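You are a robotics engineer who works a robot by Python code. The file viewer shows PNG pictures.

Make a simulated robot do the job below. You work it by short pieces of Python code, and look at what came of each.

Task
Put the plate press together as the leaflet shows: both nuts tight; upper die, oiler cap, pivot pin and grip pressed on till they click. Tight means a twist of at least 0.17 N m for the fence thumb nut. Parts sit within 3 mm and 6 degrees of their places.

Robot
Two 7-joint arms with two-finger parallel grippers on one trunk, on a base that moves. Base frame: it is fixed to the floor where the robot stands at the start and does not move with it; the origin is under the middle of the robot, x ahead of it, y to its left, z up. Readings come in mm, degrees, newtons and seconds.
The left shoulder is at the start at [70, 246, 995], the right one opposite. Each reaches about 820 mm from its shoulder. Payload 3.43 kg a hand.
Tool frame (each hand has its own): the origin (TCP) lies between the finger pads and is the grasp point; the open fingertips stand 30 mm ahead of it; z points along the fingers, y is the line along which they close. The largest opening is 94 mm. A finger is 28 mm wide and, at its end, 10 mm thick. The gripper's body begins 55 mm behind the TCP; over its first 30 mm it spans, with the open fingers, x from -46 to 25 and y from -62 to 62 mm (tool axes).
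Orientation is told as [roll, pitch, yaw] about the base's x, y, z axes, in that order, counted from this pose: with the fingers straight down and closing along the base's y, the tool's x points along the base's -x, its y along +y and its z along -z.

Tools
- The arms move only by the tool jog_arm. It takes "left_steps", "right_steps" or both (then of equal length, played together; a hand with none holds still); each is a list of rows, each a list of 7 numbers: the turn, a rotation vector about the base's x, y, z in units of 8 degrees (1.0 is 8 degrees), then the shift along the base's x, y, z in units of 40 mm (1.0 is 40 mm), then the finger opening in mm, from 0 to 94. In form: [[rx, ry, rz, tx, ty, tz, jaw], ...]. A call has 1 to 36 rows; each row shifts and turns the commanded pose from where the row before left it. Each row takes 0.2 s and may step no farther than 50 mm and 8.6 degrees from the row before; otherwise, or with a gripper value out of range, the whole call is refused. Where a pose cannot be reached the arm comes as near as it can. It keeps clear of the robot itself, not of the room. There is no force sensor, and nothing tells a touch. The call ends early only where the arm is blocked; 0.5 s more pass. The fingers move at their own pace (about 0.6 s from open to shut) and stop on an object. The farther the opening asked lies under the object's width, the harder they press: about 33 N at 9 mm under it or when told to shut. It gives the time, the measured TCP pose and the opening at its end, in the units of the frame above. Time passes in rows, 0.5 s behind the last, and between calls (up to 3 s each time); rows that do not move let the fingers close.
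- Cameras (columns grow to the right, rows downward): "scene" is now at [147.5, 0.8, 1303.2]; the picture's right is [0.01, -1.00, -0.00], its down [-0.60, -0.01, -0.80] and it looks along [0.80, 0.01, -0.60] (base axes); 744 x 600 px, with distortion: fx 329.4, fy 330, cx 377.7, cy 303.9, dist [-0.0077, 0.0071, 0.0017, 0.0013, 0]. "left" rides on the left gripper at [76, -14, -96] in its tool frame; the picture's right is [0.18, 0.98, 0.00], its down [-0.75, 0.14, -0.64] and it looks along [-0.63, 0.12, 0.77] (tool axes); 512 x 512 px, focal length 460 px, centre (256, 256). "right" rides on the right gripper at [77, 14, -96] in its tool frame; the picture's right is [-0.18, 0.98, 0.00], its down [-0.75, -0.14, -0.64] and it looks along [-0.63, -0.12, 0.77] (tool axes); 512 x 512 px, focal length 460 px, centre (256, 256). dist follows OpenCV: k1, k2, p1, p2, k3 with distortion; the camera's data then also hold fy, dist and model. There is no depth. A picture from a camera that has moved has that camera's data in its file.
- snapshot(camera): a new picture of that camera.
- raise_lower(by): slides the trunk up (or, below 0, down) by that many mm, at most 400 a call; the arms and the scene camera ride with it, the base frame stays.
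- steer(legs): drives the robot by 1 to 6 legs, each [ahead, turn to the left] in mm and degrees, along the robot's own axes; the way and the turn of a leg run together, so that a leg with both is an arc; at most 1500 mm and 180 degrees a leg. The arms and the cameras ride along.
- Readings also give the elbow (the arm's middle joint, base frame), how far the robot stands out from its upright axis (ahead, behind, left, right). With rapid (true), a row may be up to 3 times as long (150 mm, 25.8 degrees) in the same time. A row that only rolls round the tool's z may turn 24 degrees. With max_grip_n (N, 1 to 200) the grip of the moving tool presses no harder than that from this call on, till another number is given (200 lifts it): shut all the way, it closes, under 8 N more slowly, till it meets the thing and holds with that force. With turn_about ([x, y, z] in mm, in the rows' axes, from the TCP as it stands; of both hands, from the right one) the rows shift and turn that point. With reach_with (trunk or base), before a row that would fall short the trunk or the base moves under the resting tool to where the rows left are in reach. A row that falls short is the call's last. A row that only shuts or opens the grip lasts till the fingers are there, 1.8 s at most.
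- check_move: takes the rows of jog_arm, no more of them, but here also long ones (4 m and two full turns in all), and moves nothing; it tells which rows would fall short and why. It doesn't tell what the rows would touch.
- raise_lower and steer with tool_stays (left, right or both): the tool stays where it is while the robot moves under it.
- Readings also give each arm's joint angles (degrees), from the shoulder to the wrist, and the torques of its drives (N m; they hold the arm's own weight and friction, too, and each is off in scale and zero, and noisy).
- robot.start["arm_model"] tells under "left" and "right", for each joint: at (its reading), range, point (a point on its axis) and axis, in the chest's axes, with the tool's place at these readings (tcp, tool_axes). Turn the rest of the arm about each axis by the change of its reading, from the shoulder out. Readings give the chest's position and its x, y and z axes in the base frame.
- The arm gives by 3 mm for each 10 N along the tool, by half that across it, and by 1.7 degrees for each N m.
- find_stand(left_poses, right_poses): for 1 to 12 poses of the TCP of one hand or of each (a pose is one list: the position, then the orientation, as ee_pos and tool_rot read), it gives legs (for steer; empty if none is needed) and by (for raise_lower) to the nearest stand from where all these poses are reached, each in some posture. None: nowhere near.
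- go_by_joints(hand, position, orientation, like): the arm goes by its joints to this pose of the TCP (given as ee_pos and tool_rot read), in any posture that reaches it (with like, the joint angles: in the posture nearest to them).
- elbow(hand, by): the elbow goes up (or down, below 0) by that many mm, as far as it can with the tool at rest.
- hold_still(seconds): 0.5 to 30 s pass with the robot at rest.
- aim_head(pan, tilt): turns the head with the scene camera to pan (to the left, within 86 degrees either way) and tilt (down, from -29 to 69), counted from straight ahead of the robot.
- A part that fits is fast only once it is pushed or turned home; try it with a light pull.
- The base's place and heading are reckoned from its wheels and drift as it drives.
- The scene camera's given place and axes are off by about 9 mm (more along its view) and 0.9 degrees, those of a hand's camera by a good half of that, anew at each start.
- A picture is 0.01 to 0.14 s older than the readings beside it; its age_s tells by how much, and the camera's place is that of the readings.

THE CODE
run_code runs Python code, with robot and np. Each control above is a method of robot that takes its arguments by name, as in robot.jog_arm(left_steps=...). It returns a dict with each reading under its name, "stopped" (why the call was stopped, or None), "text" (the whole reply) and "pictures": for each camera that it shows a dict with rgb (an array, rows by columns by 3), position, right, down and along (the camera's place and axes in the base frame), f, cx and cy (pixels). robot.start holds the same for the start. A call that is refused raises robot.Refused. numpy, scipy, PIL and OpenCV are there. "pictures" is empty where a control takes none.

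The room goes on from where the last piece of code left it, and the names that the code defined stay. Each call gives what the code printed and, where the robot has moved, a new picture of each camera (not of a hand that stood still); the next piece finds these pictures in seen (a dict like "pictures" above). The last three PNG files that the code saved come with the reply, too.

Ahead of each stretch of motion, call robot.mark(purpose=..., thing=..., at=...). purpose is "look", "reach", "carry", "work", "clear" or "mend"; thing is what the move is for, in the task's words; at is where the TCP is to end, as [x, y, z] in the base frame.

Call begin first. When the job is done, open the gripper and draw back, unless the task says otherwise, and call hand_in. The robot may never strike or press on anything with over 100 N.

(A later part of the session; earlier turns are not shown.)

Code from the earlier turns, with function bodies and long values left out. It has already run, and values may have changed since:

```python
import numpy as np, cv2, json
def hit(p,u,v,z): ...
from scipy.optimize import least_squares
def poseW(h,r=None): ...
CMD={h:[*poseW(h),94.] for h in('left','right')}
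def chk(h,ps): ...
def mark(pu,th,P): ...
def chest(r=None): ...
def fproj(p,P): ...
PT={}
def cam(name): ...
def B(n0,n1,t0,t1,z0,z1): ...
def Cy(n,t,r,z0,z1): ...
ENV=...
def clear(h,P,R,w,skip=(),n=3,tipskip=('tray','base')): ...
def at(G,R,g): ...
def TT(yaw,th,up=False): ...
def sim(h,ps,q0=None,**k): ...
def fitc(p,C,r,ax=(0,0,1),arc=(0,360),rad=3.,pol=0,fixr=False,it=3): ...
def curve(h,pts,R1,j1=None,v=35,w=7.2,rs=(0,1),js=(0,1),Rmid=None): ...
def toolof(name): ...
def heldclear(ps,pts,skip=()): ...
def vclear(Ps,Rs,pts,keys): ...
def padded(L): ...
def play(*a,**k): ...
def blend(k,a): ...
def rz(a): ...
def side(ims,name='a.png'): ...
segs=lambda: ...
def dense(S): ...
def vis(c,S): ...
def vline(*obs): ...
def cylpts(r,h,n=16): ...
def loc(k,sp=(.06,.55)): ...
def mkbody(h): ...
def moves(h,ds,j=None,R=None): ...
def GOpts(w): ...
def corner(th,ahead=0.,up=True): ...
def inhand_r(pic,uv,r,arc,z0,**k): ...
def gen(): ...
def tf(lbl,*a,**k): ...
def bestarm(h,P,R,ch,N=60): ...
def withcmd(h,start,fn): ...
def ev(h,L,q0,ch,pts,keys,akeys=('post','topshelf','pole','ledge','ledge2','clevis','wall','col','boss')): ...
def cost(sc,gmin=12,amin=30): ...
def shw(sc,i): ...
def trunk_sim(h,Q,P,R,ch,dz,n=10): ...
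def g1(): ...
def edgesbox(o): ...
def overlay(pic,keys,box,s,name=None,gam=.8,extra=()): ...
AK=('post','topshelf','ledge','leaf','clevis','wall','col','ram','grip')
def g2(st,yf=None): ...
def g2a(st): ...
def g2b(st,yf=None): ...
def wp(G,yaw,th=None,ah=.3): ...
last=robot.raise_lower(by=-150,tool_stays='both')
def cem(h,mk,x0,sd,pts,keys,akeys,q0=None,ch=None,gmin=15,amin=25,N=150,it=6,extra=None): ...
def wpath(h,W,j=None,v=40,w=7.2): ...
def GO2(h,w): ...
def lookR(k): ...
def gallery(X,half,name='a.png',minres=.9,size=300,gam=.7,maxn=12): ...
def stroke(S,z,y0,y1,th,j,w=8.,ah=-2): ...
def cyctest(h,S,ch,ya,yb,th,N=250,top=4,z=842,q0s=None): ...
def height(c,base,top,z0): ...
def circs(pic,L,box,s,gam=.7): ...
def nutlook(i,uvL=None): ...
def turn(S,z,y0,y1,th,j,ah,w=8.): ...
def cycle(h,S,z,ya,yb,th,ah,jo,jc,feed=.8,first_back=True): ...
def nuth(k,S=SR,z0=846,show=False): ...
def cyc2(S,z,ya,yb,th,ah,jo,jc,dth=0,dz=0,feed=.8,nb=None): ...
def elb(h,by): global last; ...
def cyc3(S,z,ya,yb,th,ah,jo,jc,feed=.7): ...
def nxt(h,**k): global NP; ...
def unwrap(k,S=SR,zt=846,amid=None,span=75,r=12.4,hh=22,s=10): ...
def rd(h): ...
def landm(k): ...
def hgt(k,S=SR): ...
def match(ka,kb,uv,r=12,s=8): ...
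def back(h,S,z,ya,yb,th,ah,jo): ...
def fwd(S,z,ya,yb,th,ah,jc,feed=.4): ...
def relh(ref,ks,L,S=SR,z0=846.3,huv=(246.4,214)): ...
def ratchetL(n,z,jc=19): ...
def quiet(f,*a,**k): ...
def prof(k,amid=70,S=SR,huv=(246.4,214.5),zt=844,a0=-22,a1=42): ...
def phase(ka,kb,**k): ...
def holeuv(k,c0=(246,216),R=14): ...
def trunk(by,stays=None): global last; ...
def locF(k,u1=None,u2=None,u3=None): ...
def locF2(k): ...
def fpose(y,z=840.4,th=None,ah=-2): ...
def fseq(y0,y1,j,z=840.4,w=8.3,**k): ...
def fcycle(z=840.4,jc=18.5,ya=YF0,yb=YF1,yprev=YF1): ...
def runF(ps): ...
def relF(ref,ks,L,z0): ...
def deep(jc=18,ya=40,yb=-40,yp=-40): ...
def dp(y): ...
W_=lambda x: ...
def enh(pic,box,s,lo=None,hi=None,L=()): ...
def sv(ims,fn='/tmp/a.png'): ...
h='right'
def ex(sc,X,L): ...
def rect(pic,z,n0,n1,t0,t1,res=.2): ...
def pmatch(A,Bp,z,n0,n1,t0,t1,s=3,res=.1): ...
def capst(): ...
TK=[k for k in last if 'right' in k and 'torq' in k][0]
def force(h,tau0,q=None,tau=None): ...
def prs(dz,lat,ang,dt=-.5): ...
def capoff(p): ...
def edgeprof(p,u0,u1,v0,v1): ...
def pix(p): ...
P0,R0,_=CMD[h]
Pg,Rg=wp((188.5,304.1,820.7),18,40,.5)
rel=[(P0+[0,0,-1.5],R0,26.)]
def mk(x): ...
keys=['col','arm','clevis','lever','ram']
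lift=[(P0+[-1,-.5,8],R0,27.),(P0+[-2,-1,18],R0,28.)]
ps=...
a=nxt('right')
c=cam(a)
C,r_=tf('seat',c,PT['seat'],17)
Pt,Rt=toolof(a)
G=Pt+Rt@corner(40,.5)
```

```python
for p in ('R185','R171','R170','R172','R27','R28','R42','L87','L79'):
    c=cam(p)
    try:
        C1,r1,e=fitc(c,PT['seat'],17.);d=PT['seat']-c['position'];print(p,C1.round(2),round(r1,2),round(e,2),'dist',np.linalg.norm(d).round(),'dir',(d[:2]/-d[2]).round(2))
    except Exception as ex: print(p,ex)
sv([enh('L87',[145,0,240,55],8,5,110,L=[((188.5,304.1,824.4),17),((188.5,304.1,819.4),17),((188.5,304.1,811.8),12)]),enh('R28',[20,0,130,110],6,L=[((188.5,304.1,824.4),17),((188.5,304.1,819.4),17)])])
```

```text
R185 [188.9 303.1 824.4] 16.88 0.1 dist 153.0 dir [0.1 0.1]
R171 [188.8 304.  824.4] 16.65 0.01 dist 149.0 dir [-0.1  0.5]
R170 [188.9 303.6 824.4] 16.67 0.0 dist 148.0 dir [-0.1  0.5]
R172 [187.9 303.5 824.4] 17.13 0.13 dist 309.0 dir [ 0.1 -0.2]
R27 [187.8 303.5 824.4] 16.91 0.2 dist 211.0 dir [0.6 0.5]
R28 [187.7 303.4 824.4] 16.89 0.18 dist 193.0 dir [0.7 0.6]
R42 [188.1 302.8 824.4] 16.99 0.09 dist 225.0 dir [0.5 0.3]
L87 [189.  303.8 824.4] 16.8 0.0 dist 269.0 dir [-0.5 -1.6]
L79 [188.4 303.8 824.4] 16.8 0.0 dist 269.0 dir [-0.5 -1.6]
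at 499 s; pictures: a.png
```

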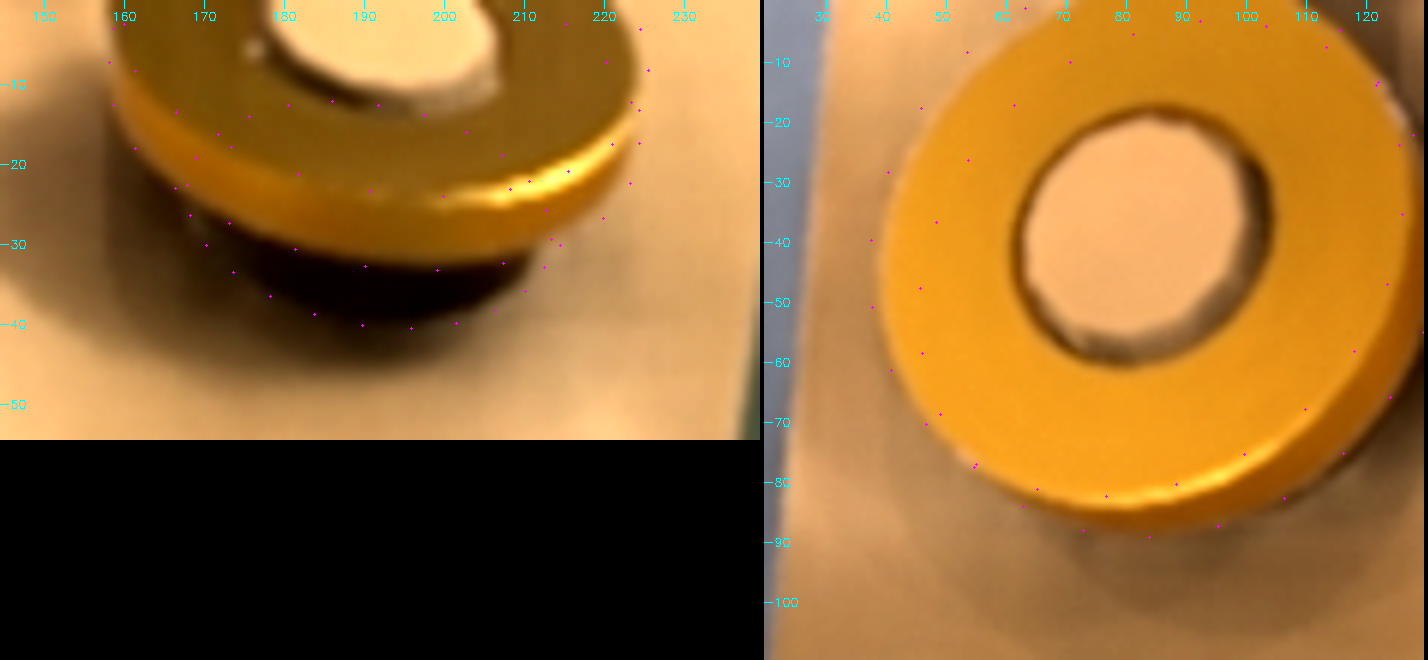

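```python
r=play(right=moves(h,[(.3,.2,-5),(.3,.2,-8.5),(.3,.2,-10.6)],43))
a=nxt('right');C,r_=tf('seat',cam(a),C,17);Pt,Rt=toolof(a);G=Pt+Rt@corner(40,.5);print('corner',G,'need',C-G,'read',poseW(h)[0]+poseW(h)[1]@corner(40,.5))
```

```text
["right joints allow a turn about the tool's z of: [170.0, -310.0]"]
right P [182.3 302.8 853.2] err [1.6 2.1 1.7] rot err [ 0.1  0.  -0.1] jaw 42.7 elbow [-139.    60.2 1168.2] q [67.6, 52.6, 73.7, 103.4, 16.7, 37.6, 51.6]
seat [188.9 302.9 824.4] 16.89 0.08 [255.9 214. ]
corner [189.3 303.9 820.9] need [-0.4 -1.   3.4] read [190.4 305.4 821.8]
at 500 s; pictures: scene, right
```

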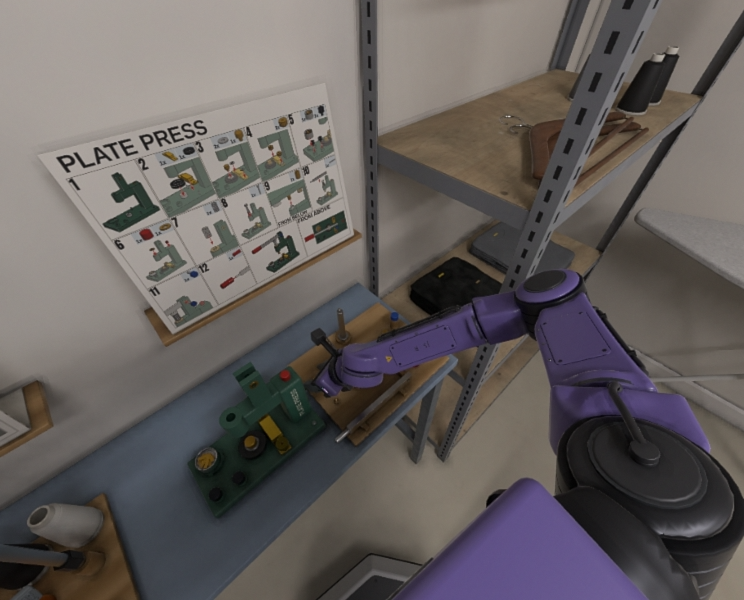

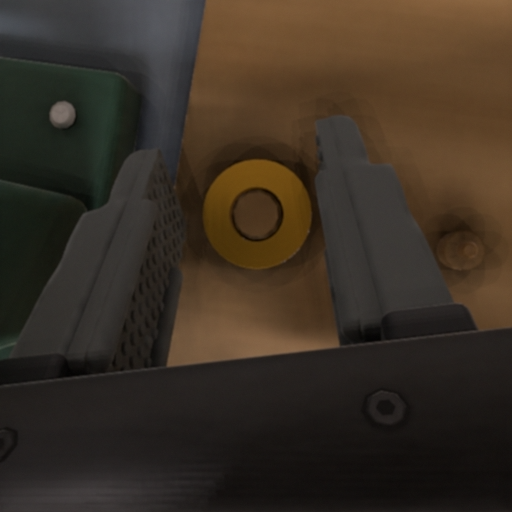

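```python
r=play(right=moves(h,[(-.3,-1.1,-.8)],38)+moves(h,[(-.3,-1.1,-.8)]*3,26))
a=nxt('right');C,r_=tf('seat',cam(a),C,17);Pt,Rt=toolof(a);hs=Rt.T@(np.r_[C[:2],824.1]-Pt);print('in hand',hs,'corner',Pt+Rt@corner(40,.5))
tf('hole',cam(a),C,8)
```

```text
["right joints allow a turn about the tool's z of: [170.0, -310.0]"]
right P [180.5 301.4 851.8] err [0.1 1.9 1.1] rot err [ 0.1  0.  -0.1] jaw 31.7 elbow [-137.7   60.8 1171.4] q [67.6, 52.6, 73.7, 103.3, 16.8, 37.4, 51.6]
seat [188.5 303.  824.4] 16.87 0.08 [252.9 214. ]
in hand [-11.5   0.   26. ] corner [189.1 303.3 820.1]
hole [188.4 303.  824.4] 8.3 0.02 [253.  214.2]
at 501 s; pictures: scene, right
```

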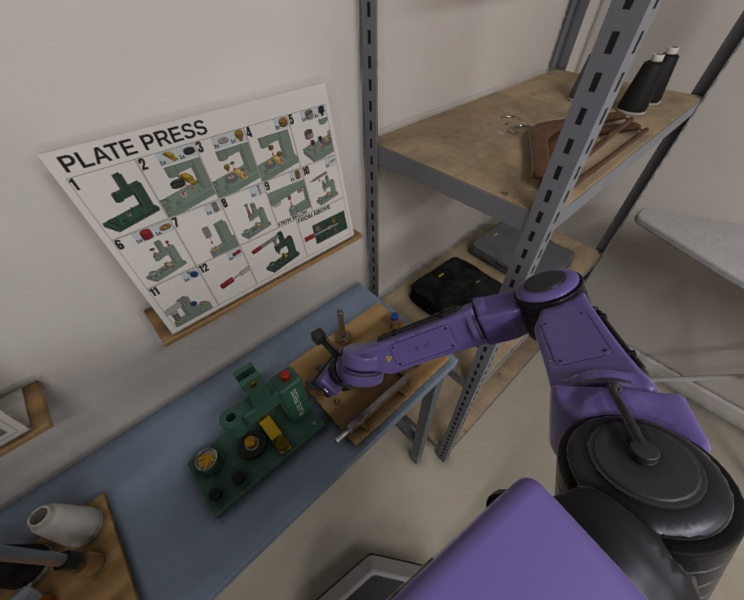

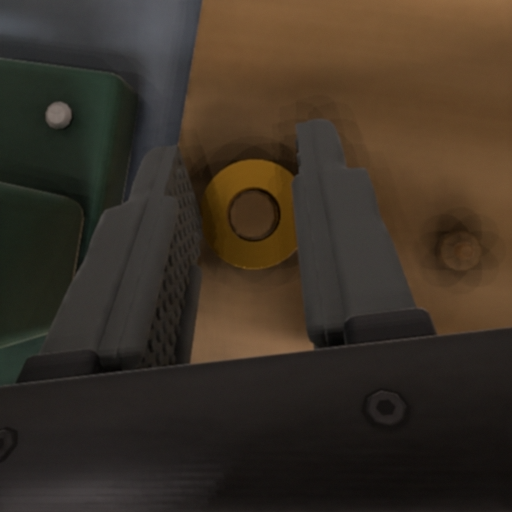

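```python
P0,R0,_=CMD[h];dn=R0.T@np.array([0,0,-1.]);hsb=hs+dn*4.3
R1=TT(-4,40,True)
Ps=at(np.array([162.8,495.6,964+7]),R1,hsb)+[0,1.5,-1.5]
seatpts=np.array([hs+dn*d+R0.T@np.array([17*np.cos(x),17*np.sin(x),0]) for d in (0,4.3) for x in np.arange(8)*np.pi/4])
up=moves(h,[(0,0,5),(0,-1,14)])
def mk(x): return withcmd(h,up[-1],lambda:curve(h,[(x[0],x[1],x[2]),(x[3],x[4],x[5]),Ps+[x[6],x[7],x[8]],Ps+[-12,3,3],Ps],R1,rs=(0,.6)))
keys=['col','arm','clevis','nutF','ldieP','lever','fenceB','peg1']
pts=np.vstack([GO2(h,33),seatpts])
def ex(sc,X,L):
    PS,RS=padded([l[:-3] for l in L]);return 2*np.maximum(0,16-vclear(PS,RS,pts,keys+['boss']))
ps=up+cem(h,mk,[125,305,900,88,400,940,-55,2,-5],[10,10,10,10,20,15,8,8,8],pts,keys,AK,gmin=5,amin=30,N=80,it=5,extra=ex)
sim(h,ps,skip=('seat',),w=33);heldclear(ps[2:],seatpts,('seat',));chk(h,ps);print(len(ps),[p[0].round().tolist() for p in ps])
```

```text
12.0 [96.6, 307.0, 885.8, 93.4, 391.8, 929.2, -56.7, -15.0, 1.1] {'err': 0, 'mg': 16, 'step': 11, 'arm': 70, 'grip': 6, 'n': 12, 'body': 0, 'q': [74, 22, 86, 113, 0, 104, 58]}
 arm [(67, 'post', 1), (68, 'topshelf', 1), (78, 'col', 0)] grip [(5.2, 'boss*', 13), (6.2, 'arm*', 13), (7.9, 'clevis*', 13), (18.2, 'col*', 6)] arms 177 jmargin 16 end q [74, 22, 86, 113, 0, 104, 58]
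 held [(5.5, 'boss', 11), (6.5, 'arm', 11), (21.6, 'wpeg2', 0), (24.4, 'col', 4)]
every row is in reach
14 [[180.0, 300.0, 856.0], [180.0, 299.0, 865.0], [147.0, 299.0, 869.0], [115.0, 302.0, 876.0], [96.0, 314.0, 892.0], [94.0, 344.0, 906.0], [93.0, 375.0, 920.0], [93.0, 403.0, 937.0], [94.0, 428.0, 959.0], [95.0, 452.0, 982.0], [98.0, 479.0, 1001.0], [123.0, 497.0, 1004.0], [144.0, 501.0, 1004.0], [155.0, 498.0, 1001.0]]
at 501 s; pictures: scene
```

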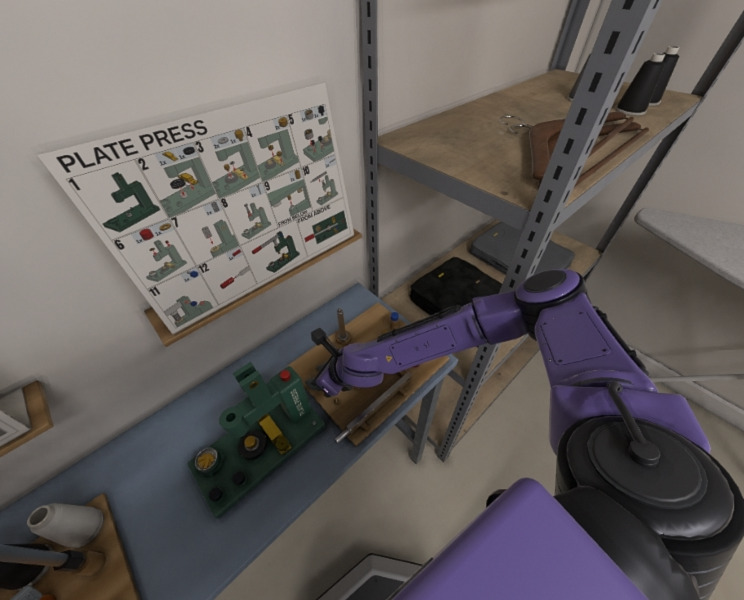

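```python
ps=up+withcmd(h,up[-1],lambda:curve(h,[(135,302,875),(96,325,895),(90,400,932),(92,485,998),Ps+[-35,6,6],Ps+[-10,3,3],Ps],R1,rs=(0,.6)))
sim(h,ps,skip=('seat',),w=33);sim(h,ps[:-3],skip=('seat',),w=33);heldclear(ps[2:],seatpts,('seat',));chk(h,ps);print(len(ps),[p[0].round().tolist() for p in ps])
```

```text
arm [(67, 'post', 1), (68, 'topshelf', 1), (78, 'col', 0)] grip [(5.2, 'boss*', 13), (6.2, 'arm*', 13), (7.9, 'clevis*', 13), (18.8, 'col', 0)] arms 172 jmargin 15 end q [74, 22, 86, 113, 0, 104, 58]
 arm [(67, 'post', 1), (68, 'topshelf', 1), (78, 'col', 0)] grip [(18.8, 'col', 0), (18.9, 'col*', 3), (20.9, 'boss*', 9), (21.8, 'clevis*', 10)] arms 178 jmargin 15 end q [76, 24, 81, 124, -5, 111, 62]
 held [(5.5, 'boss', 11), (6.5, 'arm', 11), (23.8, 'wpeg2', 0), (26.3, 'clevis', 11)]
every row is in reach
14 [[180.0, 300.0, 856.0], [180.0, 299.0, 865.0], [148.0, 300.0, 871.0], [118.0, 307.0, 881.0], [96.0, 326.0, 896.0], [92.0, 355.0, 910.0], [90.0, 385.0, 924.0], [90.0, 413.0, 941.0], [90.0, 439.0, 962.0], [91.0, 464.0, 983.0], [95.0, 491.0, 1001.0], [123.0, 504.0, 1007.0], [144.0, 501.0, 1004.0], [155.0, 498.0, 1001.0]]
at 501 s; pictures: scene
```

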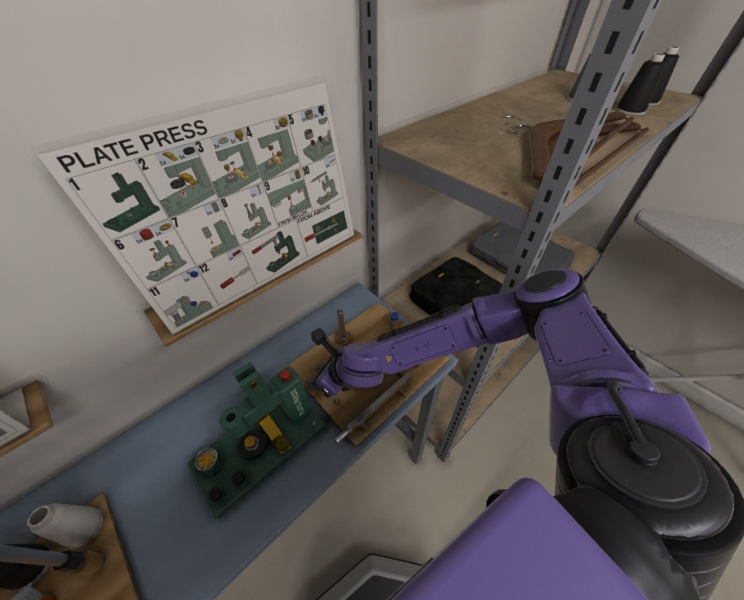

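```python
mark('carry','seat washer',Ps+[0,-1.5,-6])
k=12
r=play(right=ps[:k-1]+[(ps[k-1][0]+[2,0,0],ps[k-1][1],ps[k-1][2])]);rest=ps[k:]
a=nxt('right');c=cam(a);abore=a
Cb,rb=tf('bore',c,np.array([162.8,495.6,964.]),8);tf('boss',c,np.array([162.8,495.6,964.]),20)
Pt,Rt=toolof(a);tf('seat',c,Pt+Rt@hs,16.9);print(Pt+Rt@hs)
sv([enh(a,[150,20,512,330],3.5,L=[(Cb,rb),(Cb,20)])])
```

```text
["right joints allow a turn about the tool's z of: [180.0, -290.0]"]
right P [ 125.6  503.7 1011.4] err [0.4 0.1 4.3] rot err [ 0.2 -0.   0.1] jaw 31.7 elbow [ -31.3  180.2 1181.8] q [75.4, 21.7, 84.9, 118.2, -1.8, 108.8, 59.0]
bore [163.2 494.8 964. ] 8.3 0.02 [263.6 130.5]
boss [163.2 494.8 964. ] 20.02 0.06 [263.5 130.5]
seat [133.5 502.2 983.5] 16.87 0.11 [252.9 213.9]
[133.4 502.2 983.5]
at 504 s; pictures: scene, right, a.png
```

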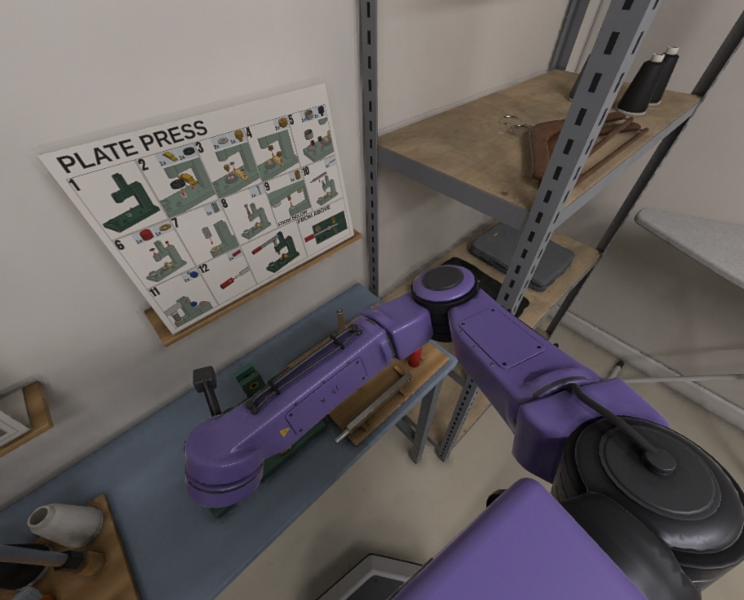

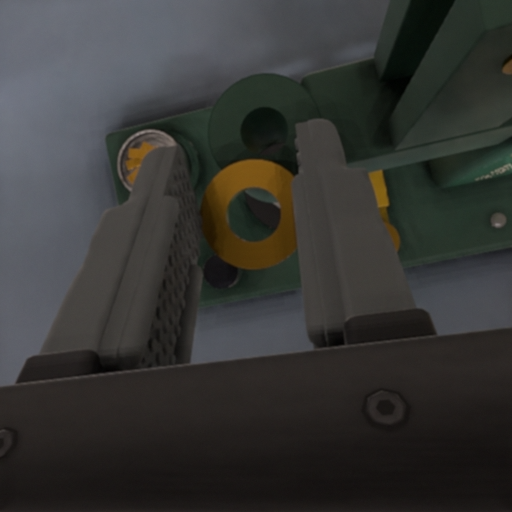

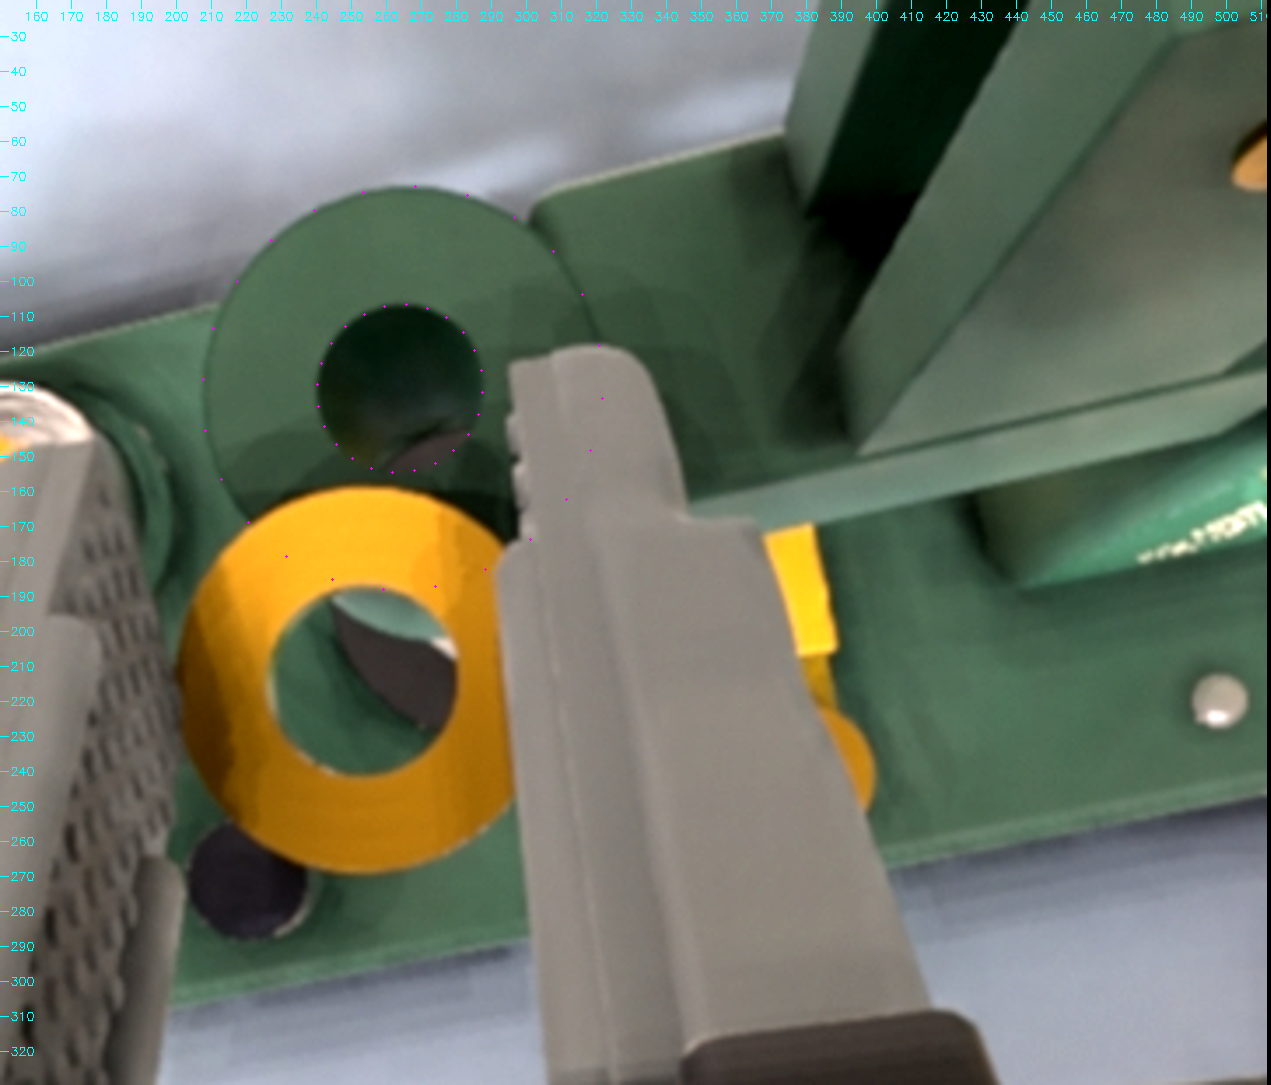

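```python
print('clevis foot',hit(c,395,149,963),hit(c,374,57,963))
d=Cb-(Pt+Rt@hsb);print(d)
e=poseW(h)[0]-CMD[h][0]
dd=d+[0,0,5]+e-[.5,1.2,1.8];print(dd)
ps=moves(h,[dd*[.6,.3,.3],dd*[.92,.8,.8],dd])
r=play(right=ps)
a=nxt('right');c=cam(a);Pt,Rt=toolof(a)
Cb2,_=tf('boss',c,Cb,20,arc=(-80,100));print('seat bottom',Pt+Rt@hsb,'off',Pt+Rt@hsb-Cb2)
sv([enh(a,[170,120,350,300],5,L=[(Cb2,8.3),(Cb2,20)])])
```

```text
clevis foot [146.6 452.8 963. ] [178.7 453.1 963. ]
[ 29.8  -7.4 -15.2]
[29.7 -8.5 -7.7]
["right joints allow a turn about the tool's z of: [170.0, -290.0]"]
right P [ 155.1  494.4 1000.4] err [ 0.2 -0.6  1. ] rot err [ 0.2 -0.1  0.1] jaw 31.7 elbow [ -35.   177.7 1172.6] q [73.7, 22.6, 86.2, 113.3, -0.1, 103.2, 57.5]
boss [161.5 494.6 964. ] 20.9 0.1 [255.4 222.9]
seat bottom [163.4 493.8 968.8] off [ 2.  -0.9  4.8]
at 505 s; pictures: scene, right, a.png
```

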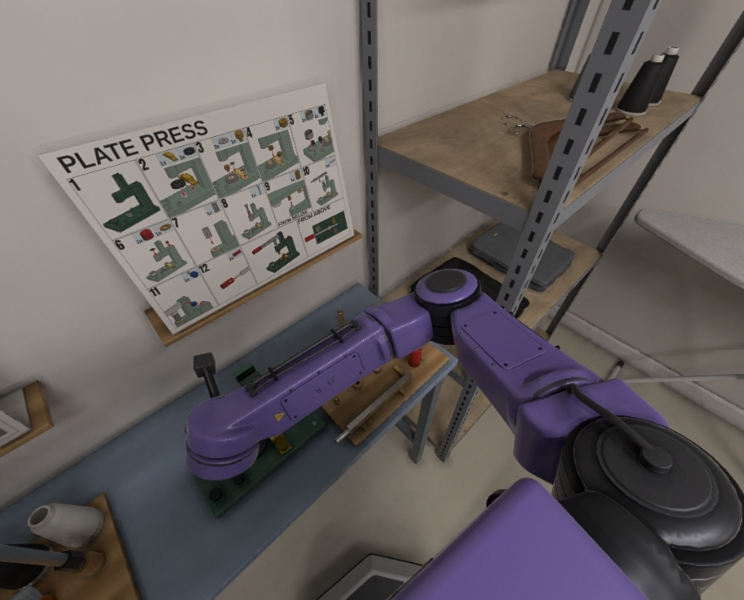

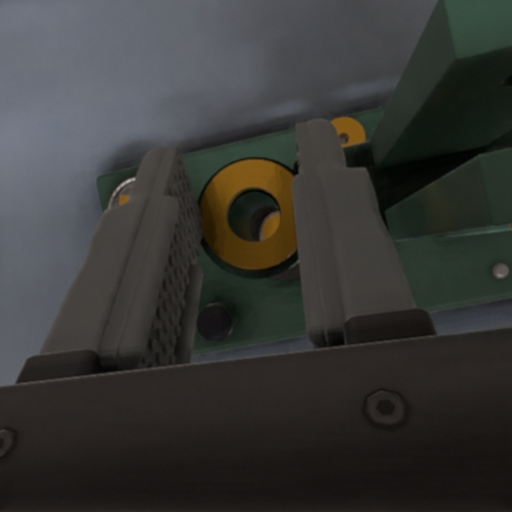

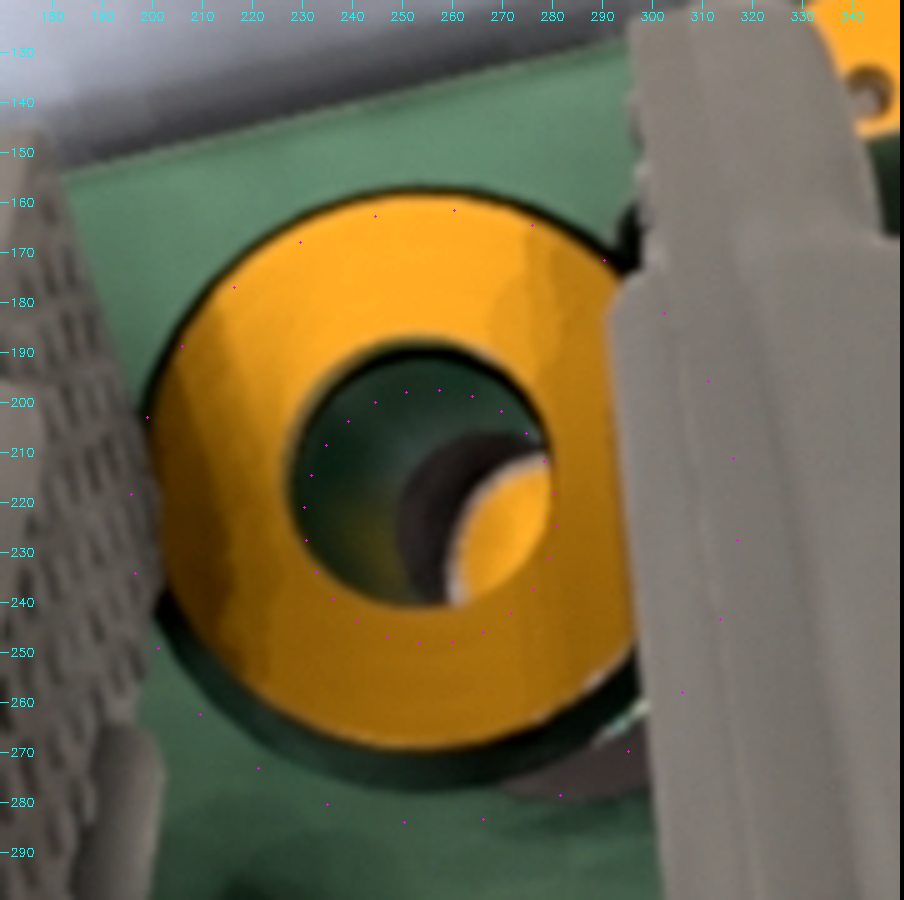

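```python
def bossfit(a,C0,R_=20.,z=964.):
    c=cam(a);im=c['rgb'].astype(float);U=[]
    for ang in np.radians(np.r_[np.arange(-40,66,5),np.arange(128,200,5)]):
        rr=np.arange(R_-1.6,R_+2.2,.05);X=np.array([C0[0],C0[1],z])+np.outer(rr,[np.cos(ang),np.sin(ang),0]);uv=fproj(c,X).astype(np.float32)
        p=cv2.remap(im.astype(np.float32),uv[None,:,0],uv[None,:,1],cv2.INTER_CUBIC)[0];g=p[:,1]-p[:,0];g=np.where(p[:,0]>p[:,1],0,p[:,1]);dg=np.gradient(np.convolve(g,np.ones(5)/5,'same'))
        ok=np.convolve((p[:,0]>p[:,1]+3).astype(float),np.ones(13),'same')==0;dg[~ok]=0;dg[:4]=0;dg[-4:]=0
        i=dg.argmax()
        if dg[i]>.4:U.append(X[i])
    U=np.array(U);s=least_squares(lambda x:np.linalg.norm(U[:,:2]-x[:2],axis=1)-x[2],[*C0[:2],R_],loss='soft_l1',f_scale=.1);print('boss',s.x.round(2),len(U),np.median(np.abs(s.fun)).round(2));return np.r_[s.x[:2],z]
Cb2=bossfit(a,np.array([163.3,494.8,964]));print('off',Pt+Rt@hsb-Cb2)
sv([enh(a,[170,120,350,300],5,0,80,L=[(Cb2,8.3),(Cb2,20)])])
```

```text
boss [163.4 494.8  19.8] 36 0.05
off [ 0.1 -1.   4.8]
at 505 s; pictures: a.png
```

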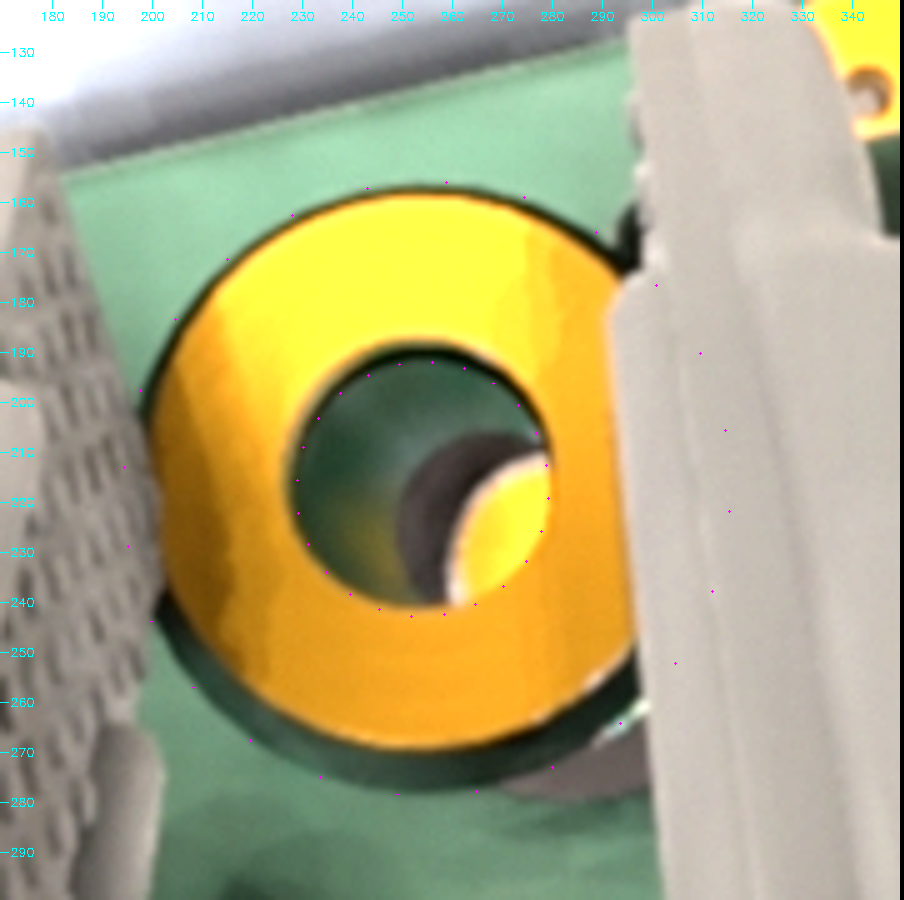

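```python
r=play(right=moves(h,[(0,.5,-2.2),(0,.5,-4.2)]))
a=nxt('right');c=cam(a);Pt,Rt=toolof(a);Cb2=bossfit(a,Cb2);print('off',Pt+Rt@hsb-Cb2,last[TK])
```

```text
["right joints allow a turn about the tool's z of: [170.0, -290.0]"]
right P [154.7 495.8 997.2] err [-0.2  0.3  2. ] rot err [ 0.2 -0.1  0.1] jaw 31.7 elbow [ -34.1  172.6 1175.3] q [73.4, 22.3, 85.9, 113.0, -0.4, 103.0, 57.9]
boss [163.3 494.5  19.7] 37 0.05
off [-0.4  0.4  1. ] [9.84, -1.26, 12.61, 1.41, -0.45, -0.58, -0.07]
at 506 s; pictures: scene, right
```

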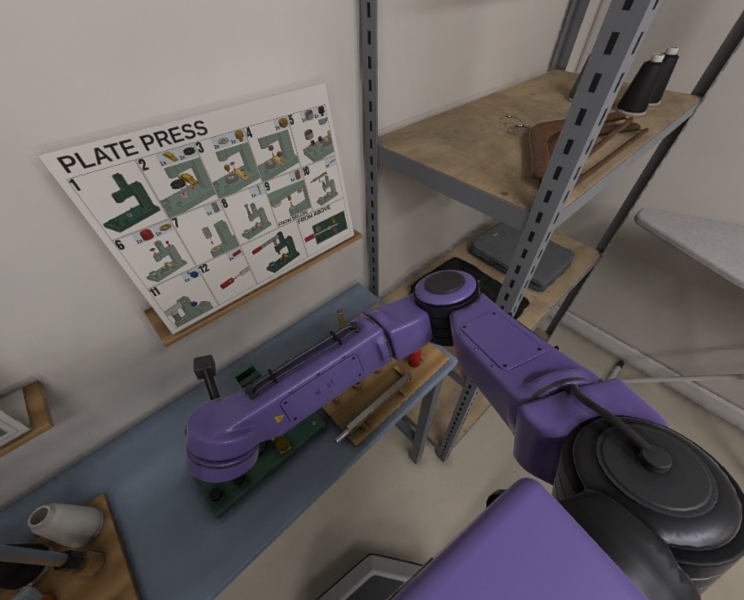

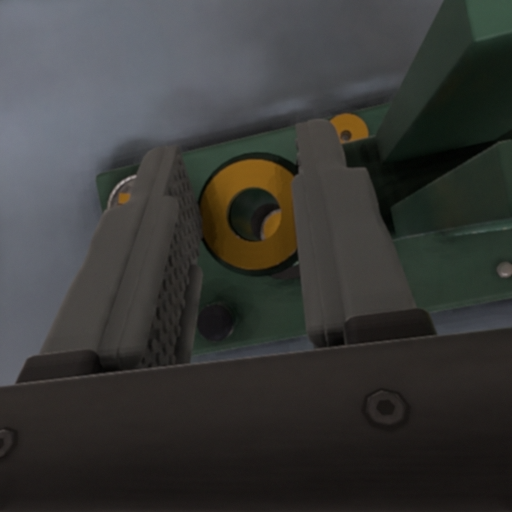

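```python
tau1=list(last[TK])
r=play(right=moves(h,[(.3,-.3,-1.5),(.3,-.3,-3)]))
a=nxt('right');c=cam(a);Pt,Rt=toolof(a);Cb2=bossfit(a,Cb2);print('off',Pt+Rt@hsb-Cb2,last[TK],force(h,tau1));tf('seat',c,Pt+Rt@hs,16.9)
```

```text
["right joints allow a turn about the tool's z of: [170.0, -280.0]"]
right P [154.7 495.9 997.1] err [-0.6  0.7  4.9] rot err [ 0.1 -0.2  0.3] jaw 31.7 elbow [ -32.7  176.4 1173.6] q [73.4, 22.0, 85.8, 112.7, -0.6, 103.0, 57.9]
boss [163.  494.1  19.8] 37 0.07
off [-0.3  0.6  1.3] [8.26, -0.73, 9.76, 1.24, -0.11, -0.51, 0.06] [-0.7 -0.6 -4.9]
seat [162.7 494.6 969.6] 16.94 0.03 [253. 214.]
at 506 s; pictures: scene
```

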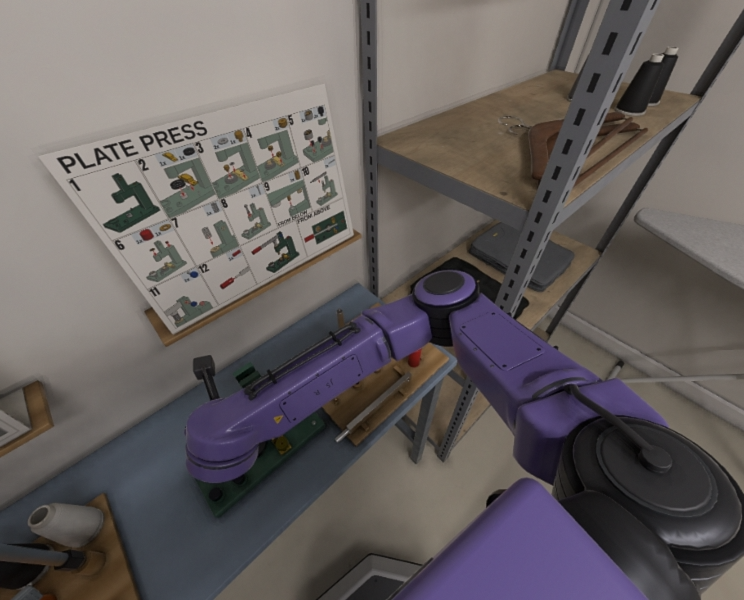

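```python
gallery(np.array([116,52.,835.]),32,'/tmp/a.png',maxn=8,gam=.5)
del ENV['seat'];ENV['seatW']=Cy(188.5,304.1,12,812,824.5);ENV['seatP']=Cy(162.8,495.6,17,964,969)
for t in (20,28,36):
    for y in (-20,-10,0,15):
        P,R=wp((116,52.2,833),y,t,4);b_=bestarm(h,P,R,chest());P2,R2=wp((162.8,495.6,990),0,t,4)
        print(y,t,clear(h,P,R,34,('spring',),2),b_[:2],b_[2].round(),'|',clear(h,P2,R2,32,('boss','arm'),1))
```

```text
-20 20 [(17.4, 'grip*'), (32.2, 'udie*')] (62, 46) [ 119.   39.    1.   97.  -97.  -12. -105.] | [(7.6, 'clevis*')]
-10 20 [(12.5, 'grip*'), (31.8, 'wpeg3*')] (78, 23) [ 109.    1.  -29.   96.  -86.   34. -112.] | [(7.6, 'clevis*')]
0 20 [(7.5, 'grip*'), (29.0, 'wpeg3*')] (61, 44) [119.  36.  -4.  95.  11.  -5. 127.] | [(7.6, 'clevis*')]
15 20 [(5.0, 'grip*'), (23.4, 'wpeg3*')] (54, 31) [ 110.    8.  -27.   92. -102.   40. -130.] | [(7.6, 'clevis*')]
-20 28 [(8.8, 'grip*'), (34.3, 'bench*')] (45, 41) [ 86.  76.  58. 102.  38.  43.  52.] | [(7.6, 'clevis*')]
-10 28 [(5.0, 'grip*'), (31.8, 'wpeg3*')] (43, 43) [120.  47.   1. 101.  18.  12. 110.] | [(7.6, 'clevis*')]
0 28 [(0.3, 'grip*'), (29.1, 'wpeg3*')] (55, 40) [115.  18. -19.  99. 120. -30.  48.] | [(7.6, 'clevis*')]
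15 28 [(2.0, 'grip*'), (23.5, 'wpeg3*')] (34, 25) [ 114.   20.  -20.   95.  -95.   36. -147.] | [(7.6, 'clevis*')]
-20 36 [(0.4, 'grip*'), (33.9, 'wpeg3*')] (54, 21) [  95.   75.   43.  106. -143.  -38.  -85.] | [(7.6, 'clevis*')]
-10 36 [(-1.6, 'grip*'), (31.2, 'wpeg3*')] (50, 37) [ 35.  81. 109. 104.  30.  35.  44.] | [(7.6, 'clevis*')]
0 36 [(-4.2, 'grip*'), (28.7, 'wpeg3*')] (50, 20) [ 102.   -2.  -35.  102.  -64.   61. -151.] | [(7.6, 'clevis*')]
15 36 [(1.9, 'grip*'), (23.6, 'wpeg3*')] (19, 47) [116.  33. -14.  96. 107. -35.  36.] | [(7.6, 'clevis*')]
at 506 s; pictures: a.png
```

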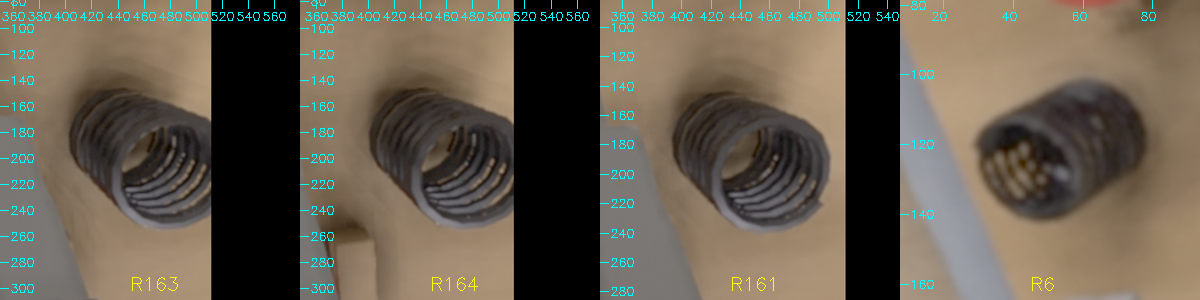

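```python
c=cam('R161')
Cs0,r0=tf('bot',c,np.array([116,52.,812.5]),12,arc=(-30,130))
for z in (846,848,850,852): tf('top%d'%z,c,np.array([116,52.,z]),12,arc=(160,330))
Csp=np.array([115.3,51.5,0])
sv([enh('R161',[380,130,512,255],6,0,110,L=[(np.r_[Cs0[:2],812],r0),(np.r_[Cs0[:2],848],r0),(np.r_[Cs0[:2],848],8.5)]),enh('R6',[20,90,90,150],10,0,110,L=[(np.r_[Cs0[:2],812],r0),(np.r_[Cs0[:2],848],r0)])])
```

```text
bot [114.4  50.2 812.5] 13.8 0.12 [432.9 175.7]
top846 [114.1  51.9 846. ] 11.39 0.25 [460.2 198.7]
top848 [115.4  51.6 848. ] 11.89 0.0 [463.5 195.9]
top850 [116.1  51.4 850. ] 12.03 0.03 [466.7 194.7]
top852 [116.4  53.5 852. ] 12.67 0.06 [461.5 196.5]
at 506 s; pictures: a.png
```

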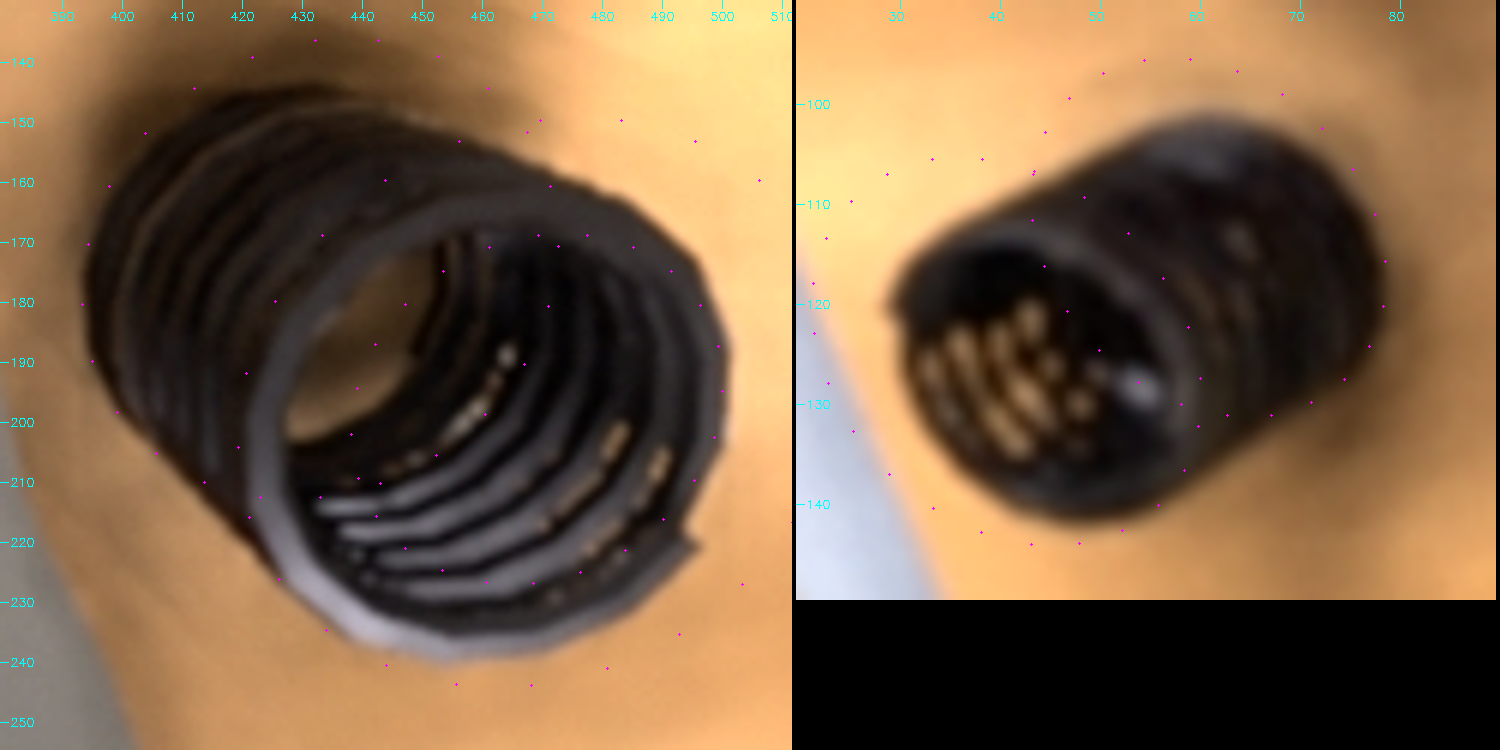

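```python
def cylfit(groups,x0,free=None):
    "groups: list of (pic,uvs,zkey,rkey); x0 dict with n,t and keys"
    K=[k for k in x0 if free is None or k in free]
    def res(v):
        x=dict(x0);x.update(zip(K,v));o=[]
        for p,uv,zk,rk in groups:
            c=cam(p)
            for u_,v_ in uv:
                X=hit(c,u_,v_,x[zk] if isinstance(zk,str) else zk);o.append(np.hypot(X[0]-x['n'],X[1]-x['t'])-x[rk])
        return o
    s=least_squares(res,[x0[k] for k in K]);x=dict(x0);x.update(zip(K,s.x.round(2)));print({k:float(v) for k,v in x.items()},np.round(s.fun,1));return x
x=cylfit([('R161',[(393.5,178),(396,192),(397,163),(408,150.5),(428,143.7)],812.3,'r'),('R161',[(421,205),(428,180),(445,165.5),(465,161),(484,163),(496,173),(501.5,195),(497,211),(480,234),(460,239),(440,237),(427,226)],'z','r'),('R161',[(427,202),(433,183),(445,172),(462,167.5),(482,170),(494,190)],'z','ri')],dict(n=115,t=52,r=12,z=848,ri=9.5))
```

```text
{'n': 114.5, 't': 52.9, 'r': 11.35, 'z': 849.48, 'ri': 9.51} [-0.3 -0.1  0.   0.1  0.2 -0.4  0.   0.  -0.2  0.3  0.1 -0.3 -0.5  0.6  0.1  0.4  0.  -0.2  0.2  0.2 -0.1  0.3 -0.3]
at 506 s; pictures: none, as the robot has not moved
```

```python
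ENV['spring']=Cy(115.5,53,11.5,812,850);ENV['clevis']=B(145,181,420,454.5,963,1052)
P0,R0,_=CMD[h]
rel=[(P0+[.2,-.3,2.6],R0,26.),(P0+[.2,-.3,2.8],R0,39.),(P0+[-1,0,10],R0,39.)]
keys=['col','arm','boss','clevis','nutF','lever','grip','ram','pin']
pts=GO2(h,38)
for yw,th in ((-18,22),(-30,24),(-40,22)):
    Pg,Rg=wp((115.5,53,831),yw,th,5)
    def mk(x): return withcmd(h,rel[-1],lambda:curve(h,[P0+[-35,2,14],(x[0],x[1],x[2]),(x[3],x[4],x[5]),Pg+[x[6],x[7],65],Pg+[0,0,25]],Rg,36,rs=(x[8],x[9])))
    def ex(sc,X,L):
        PS,RS=padded([l[2:] for l in L]);return 2*np.maximum(0,16-vclear(PS,RS,pts,keys))
    ps=cem(h,mk,[90,440,990,100,230,940,5,15,.2,.9],[10,15,10,15,30,15,5,5,.1,.05],pts,keys,AK,gmin=4,amin=35,N=70,it=4,extra=ex)
    sim(h,ps+[(Pg,Rg,34)],skip=('spring',))
```

```text
16.0 [98.3, 463.1, 987.1, 90.2, 264.7, 944.9, -1.8, 19.1, 0.1, 0.9] {'err': 0, 'mg': 13, 'step': 7, 'arm': 40, 'grip': 6, 'n': 16, 'body': 0, 'q': [64, 78, 88, 101, 46, 56, 31]}
 arm [(39, 'post', 15), (51, 'topshelf', 13), (105, 'grip', 16)] grip [(9.3, 'clevis*', 0), (12.1, 'grip*', 16), (15.6, 'seatP*', 1), (16.8, 'boss*', 1)] arms 179 jmargin 13 end q [62, 75, 86, 98, 46, 52, 33]
16.0 [92.9, 448.8, 985.5, 87.9, 271.7, 937.8, 2.5, 22.2, 0.0, 0.9] {'err': 0, 'mg': 13, 'step': 7, 'arm': 50, 'grip': 5, 'n': 16, 'body': 0, 'q': [63, 77, 89, 103, 37, 61, 47]}
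 arm [(48, 'post', 15), (58, 'topshelf', 14), (102, 'grip', 16)] grip [(8.7, 'clevis*', 0), (12.1, 'grip', 16), (17.8, 'col*', 4), (17.9, 'seatP*', 1)] arms 179 jmargin 13 end q [61, 75, 88, 100, 36, 57, 50]
17.0 [86.3, 438.7, 979.1, 86.7, 244.6, 940.1, 0.7, 15.5, 0.0, 0.9] {'err': 0, 'mg': 14, 'step': 6, 'arm': 49, 'grip': 5, 'n': 17, 'body': 0, 'q': [61, 74, 92, 102, 35, 68, 54]}
 arm [(49, 'post', 16), (56, 'topshelf', 14), (105, 'grip', 17)] grip [(8.8, 'clevis*', 0), (14.3, 'grip', 17), (17.9, 'seatP*', 0), (18.8, 'grip*', 12)] arms 179 jmargin 14 end q [59, 72, 91, 99, 34, 65, 56]
at 506 s; pictures: none, as the robot has not moved
```

```python
Pg,Rg=wp((115.5,53,831.5),-28,22,5)
ps=mk([88,445,985,88,260,942,2,20,.03,.9])
sim(h,rel[2:]+ps+[(Pg,Rg,34)],skip=('spring',));chk(h,rel+ps+[(Pg,Rg,34)])
mark('clear','seat washer',P0+[-35,2,14]);r=play(right=rel)
a=nxt('right');c=cam(a);Pt,Rt=toolof(a);Cb2=bossfit(a,Cb2);Cw,_=tf('seat',c,np.r_[Cb2[:2],968.6],16.9);print(a,'washer off',Cw-Cb2)
```

```text
arm [(44, 'post', 17), (54, 'topshelf', 16), (101, 'clevis', 0)] grip [(2.0, 'seatP*', 0), (3.0, 'clevis*', 0), (6.2, 'boss*', 0), (7.2, 'arm*', 0)] arms 179 jmargin 13 end q [61, 74, 89, 99, 40, 58, 44]
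every row is in reach
["right joints allow a turn about the tool's z of: [170.0, -290.0]"]
right P [ 154.7  496.5 1004.8] err [0.5 1.3 2.6] rot err [-0.  -0.2  0.2] jaw 38.8 elbow [ -30.5  176.3 1177.7] q [74.2, 22.1, 86.0, 113.3, -0.1, 103.8, 57.6]
boss [163.1 494.4  19.9] 36 0.06
seat [163.1 494.9 968.6] 17.11 0.14 [256.6 214.4]
R192 washer off [0.  0.5 4.6]
at 508 s; pictures: scene, right
```

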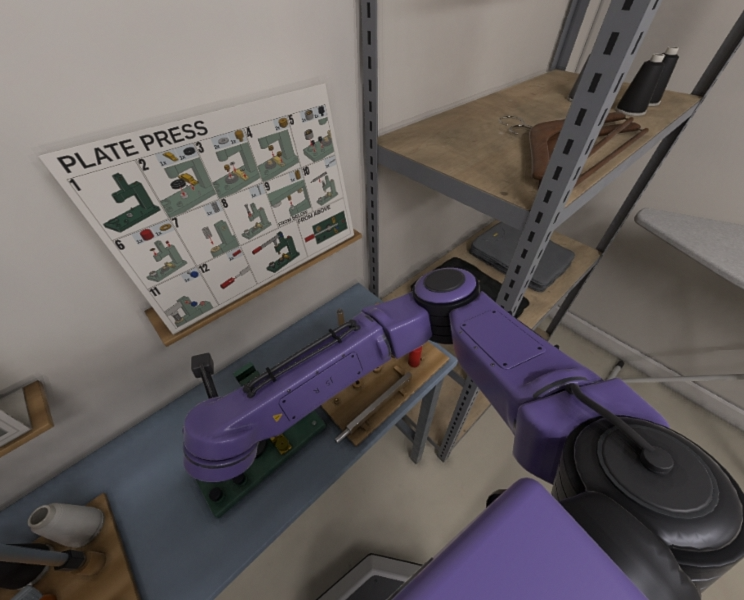

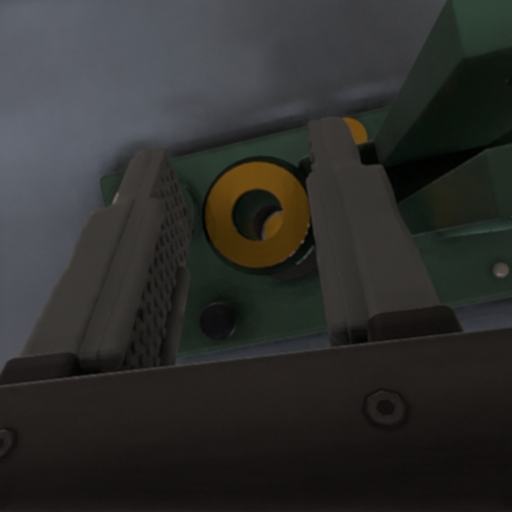

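```python
mark('reach','spring',Pg)
r=play(right=ps)
a=nxt('right');c=cam(a);Pt,Rt=toolof(a);G=Pt+Rt@corner(22,5);print(a,'corner',G)
Cs_=np.array([115.5,53,849.5]);u2=fproj(c,Cs_)[0].astype(int)
sv([enh(a,[u2[0]-70,u2[1]-80,u2[0]+70,u2[1]+60],6,0,110,L=[(Cs_,11.4),(Cs_-[0,0,37.5],11.4)])])
```

```text
["right joints allow a turn about the tool's z of: [130.0, -220.0]"]
right P [115.6  55.5 891.6] err [2.7 1.1 2.8] rot err [0.3 0.1 0.2] jaw 37.2 elbow [-243.    13.6 1209.2] q [64.7, 76.8, 88.5, 102.4, 41.4, 61.2, 41.5]
R193 corner [117.8  52.5 859.4]
at 511 s; pictures: scene, right, a.png
```

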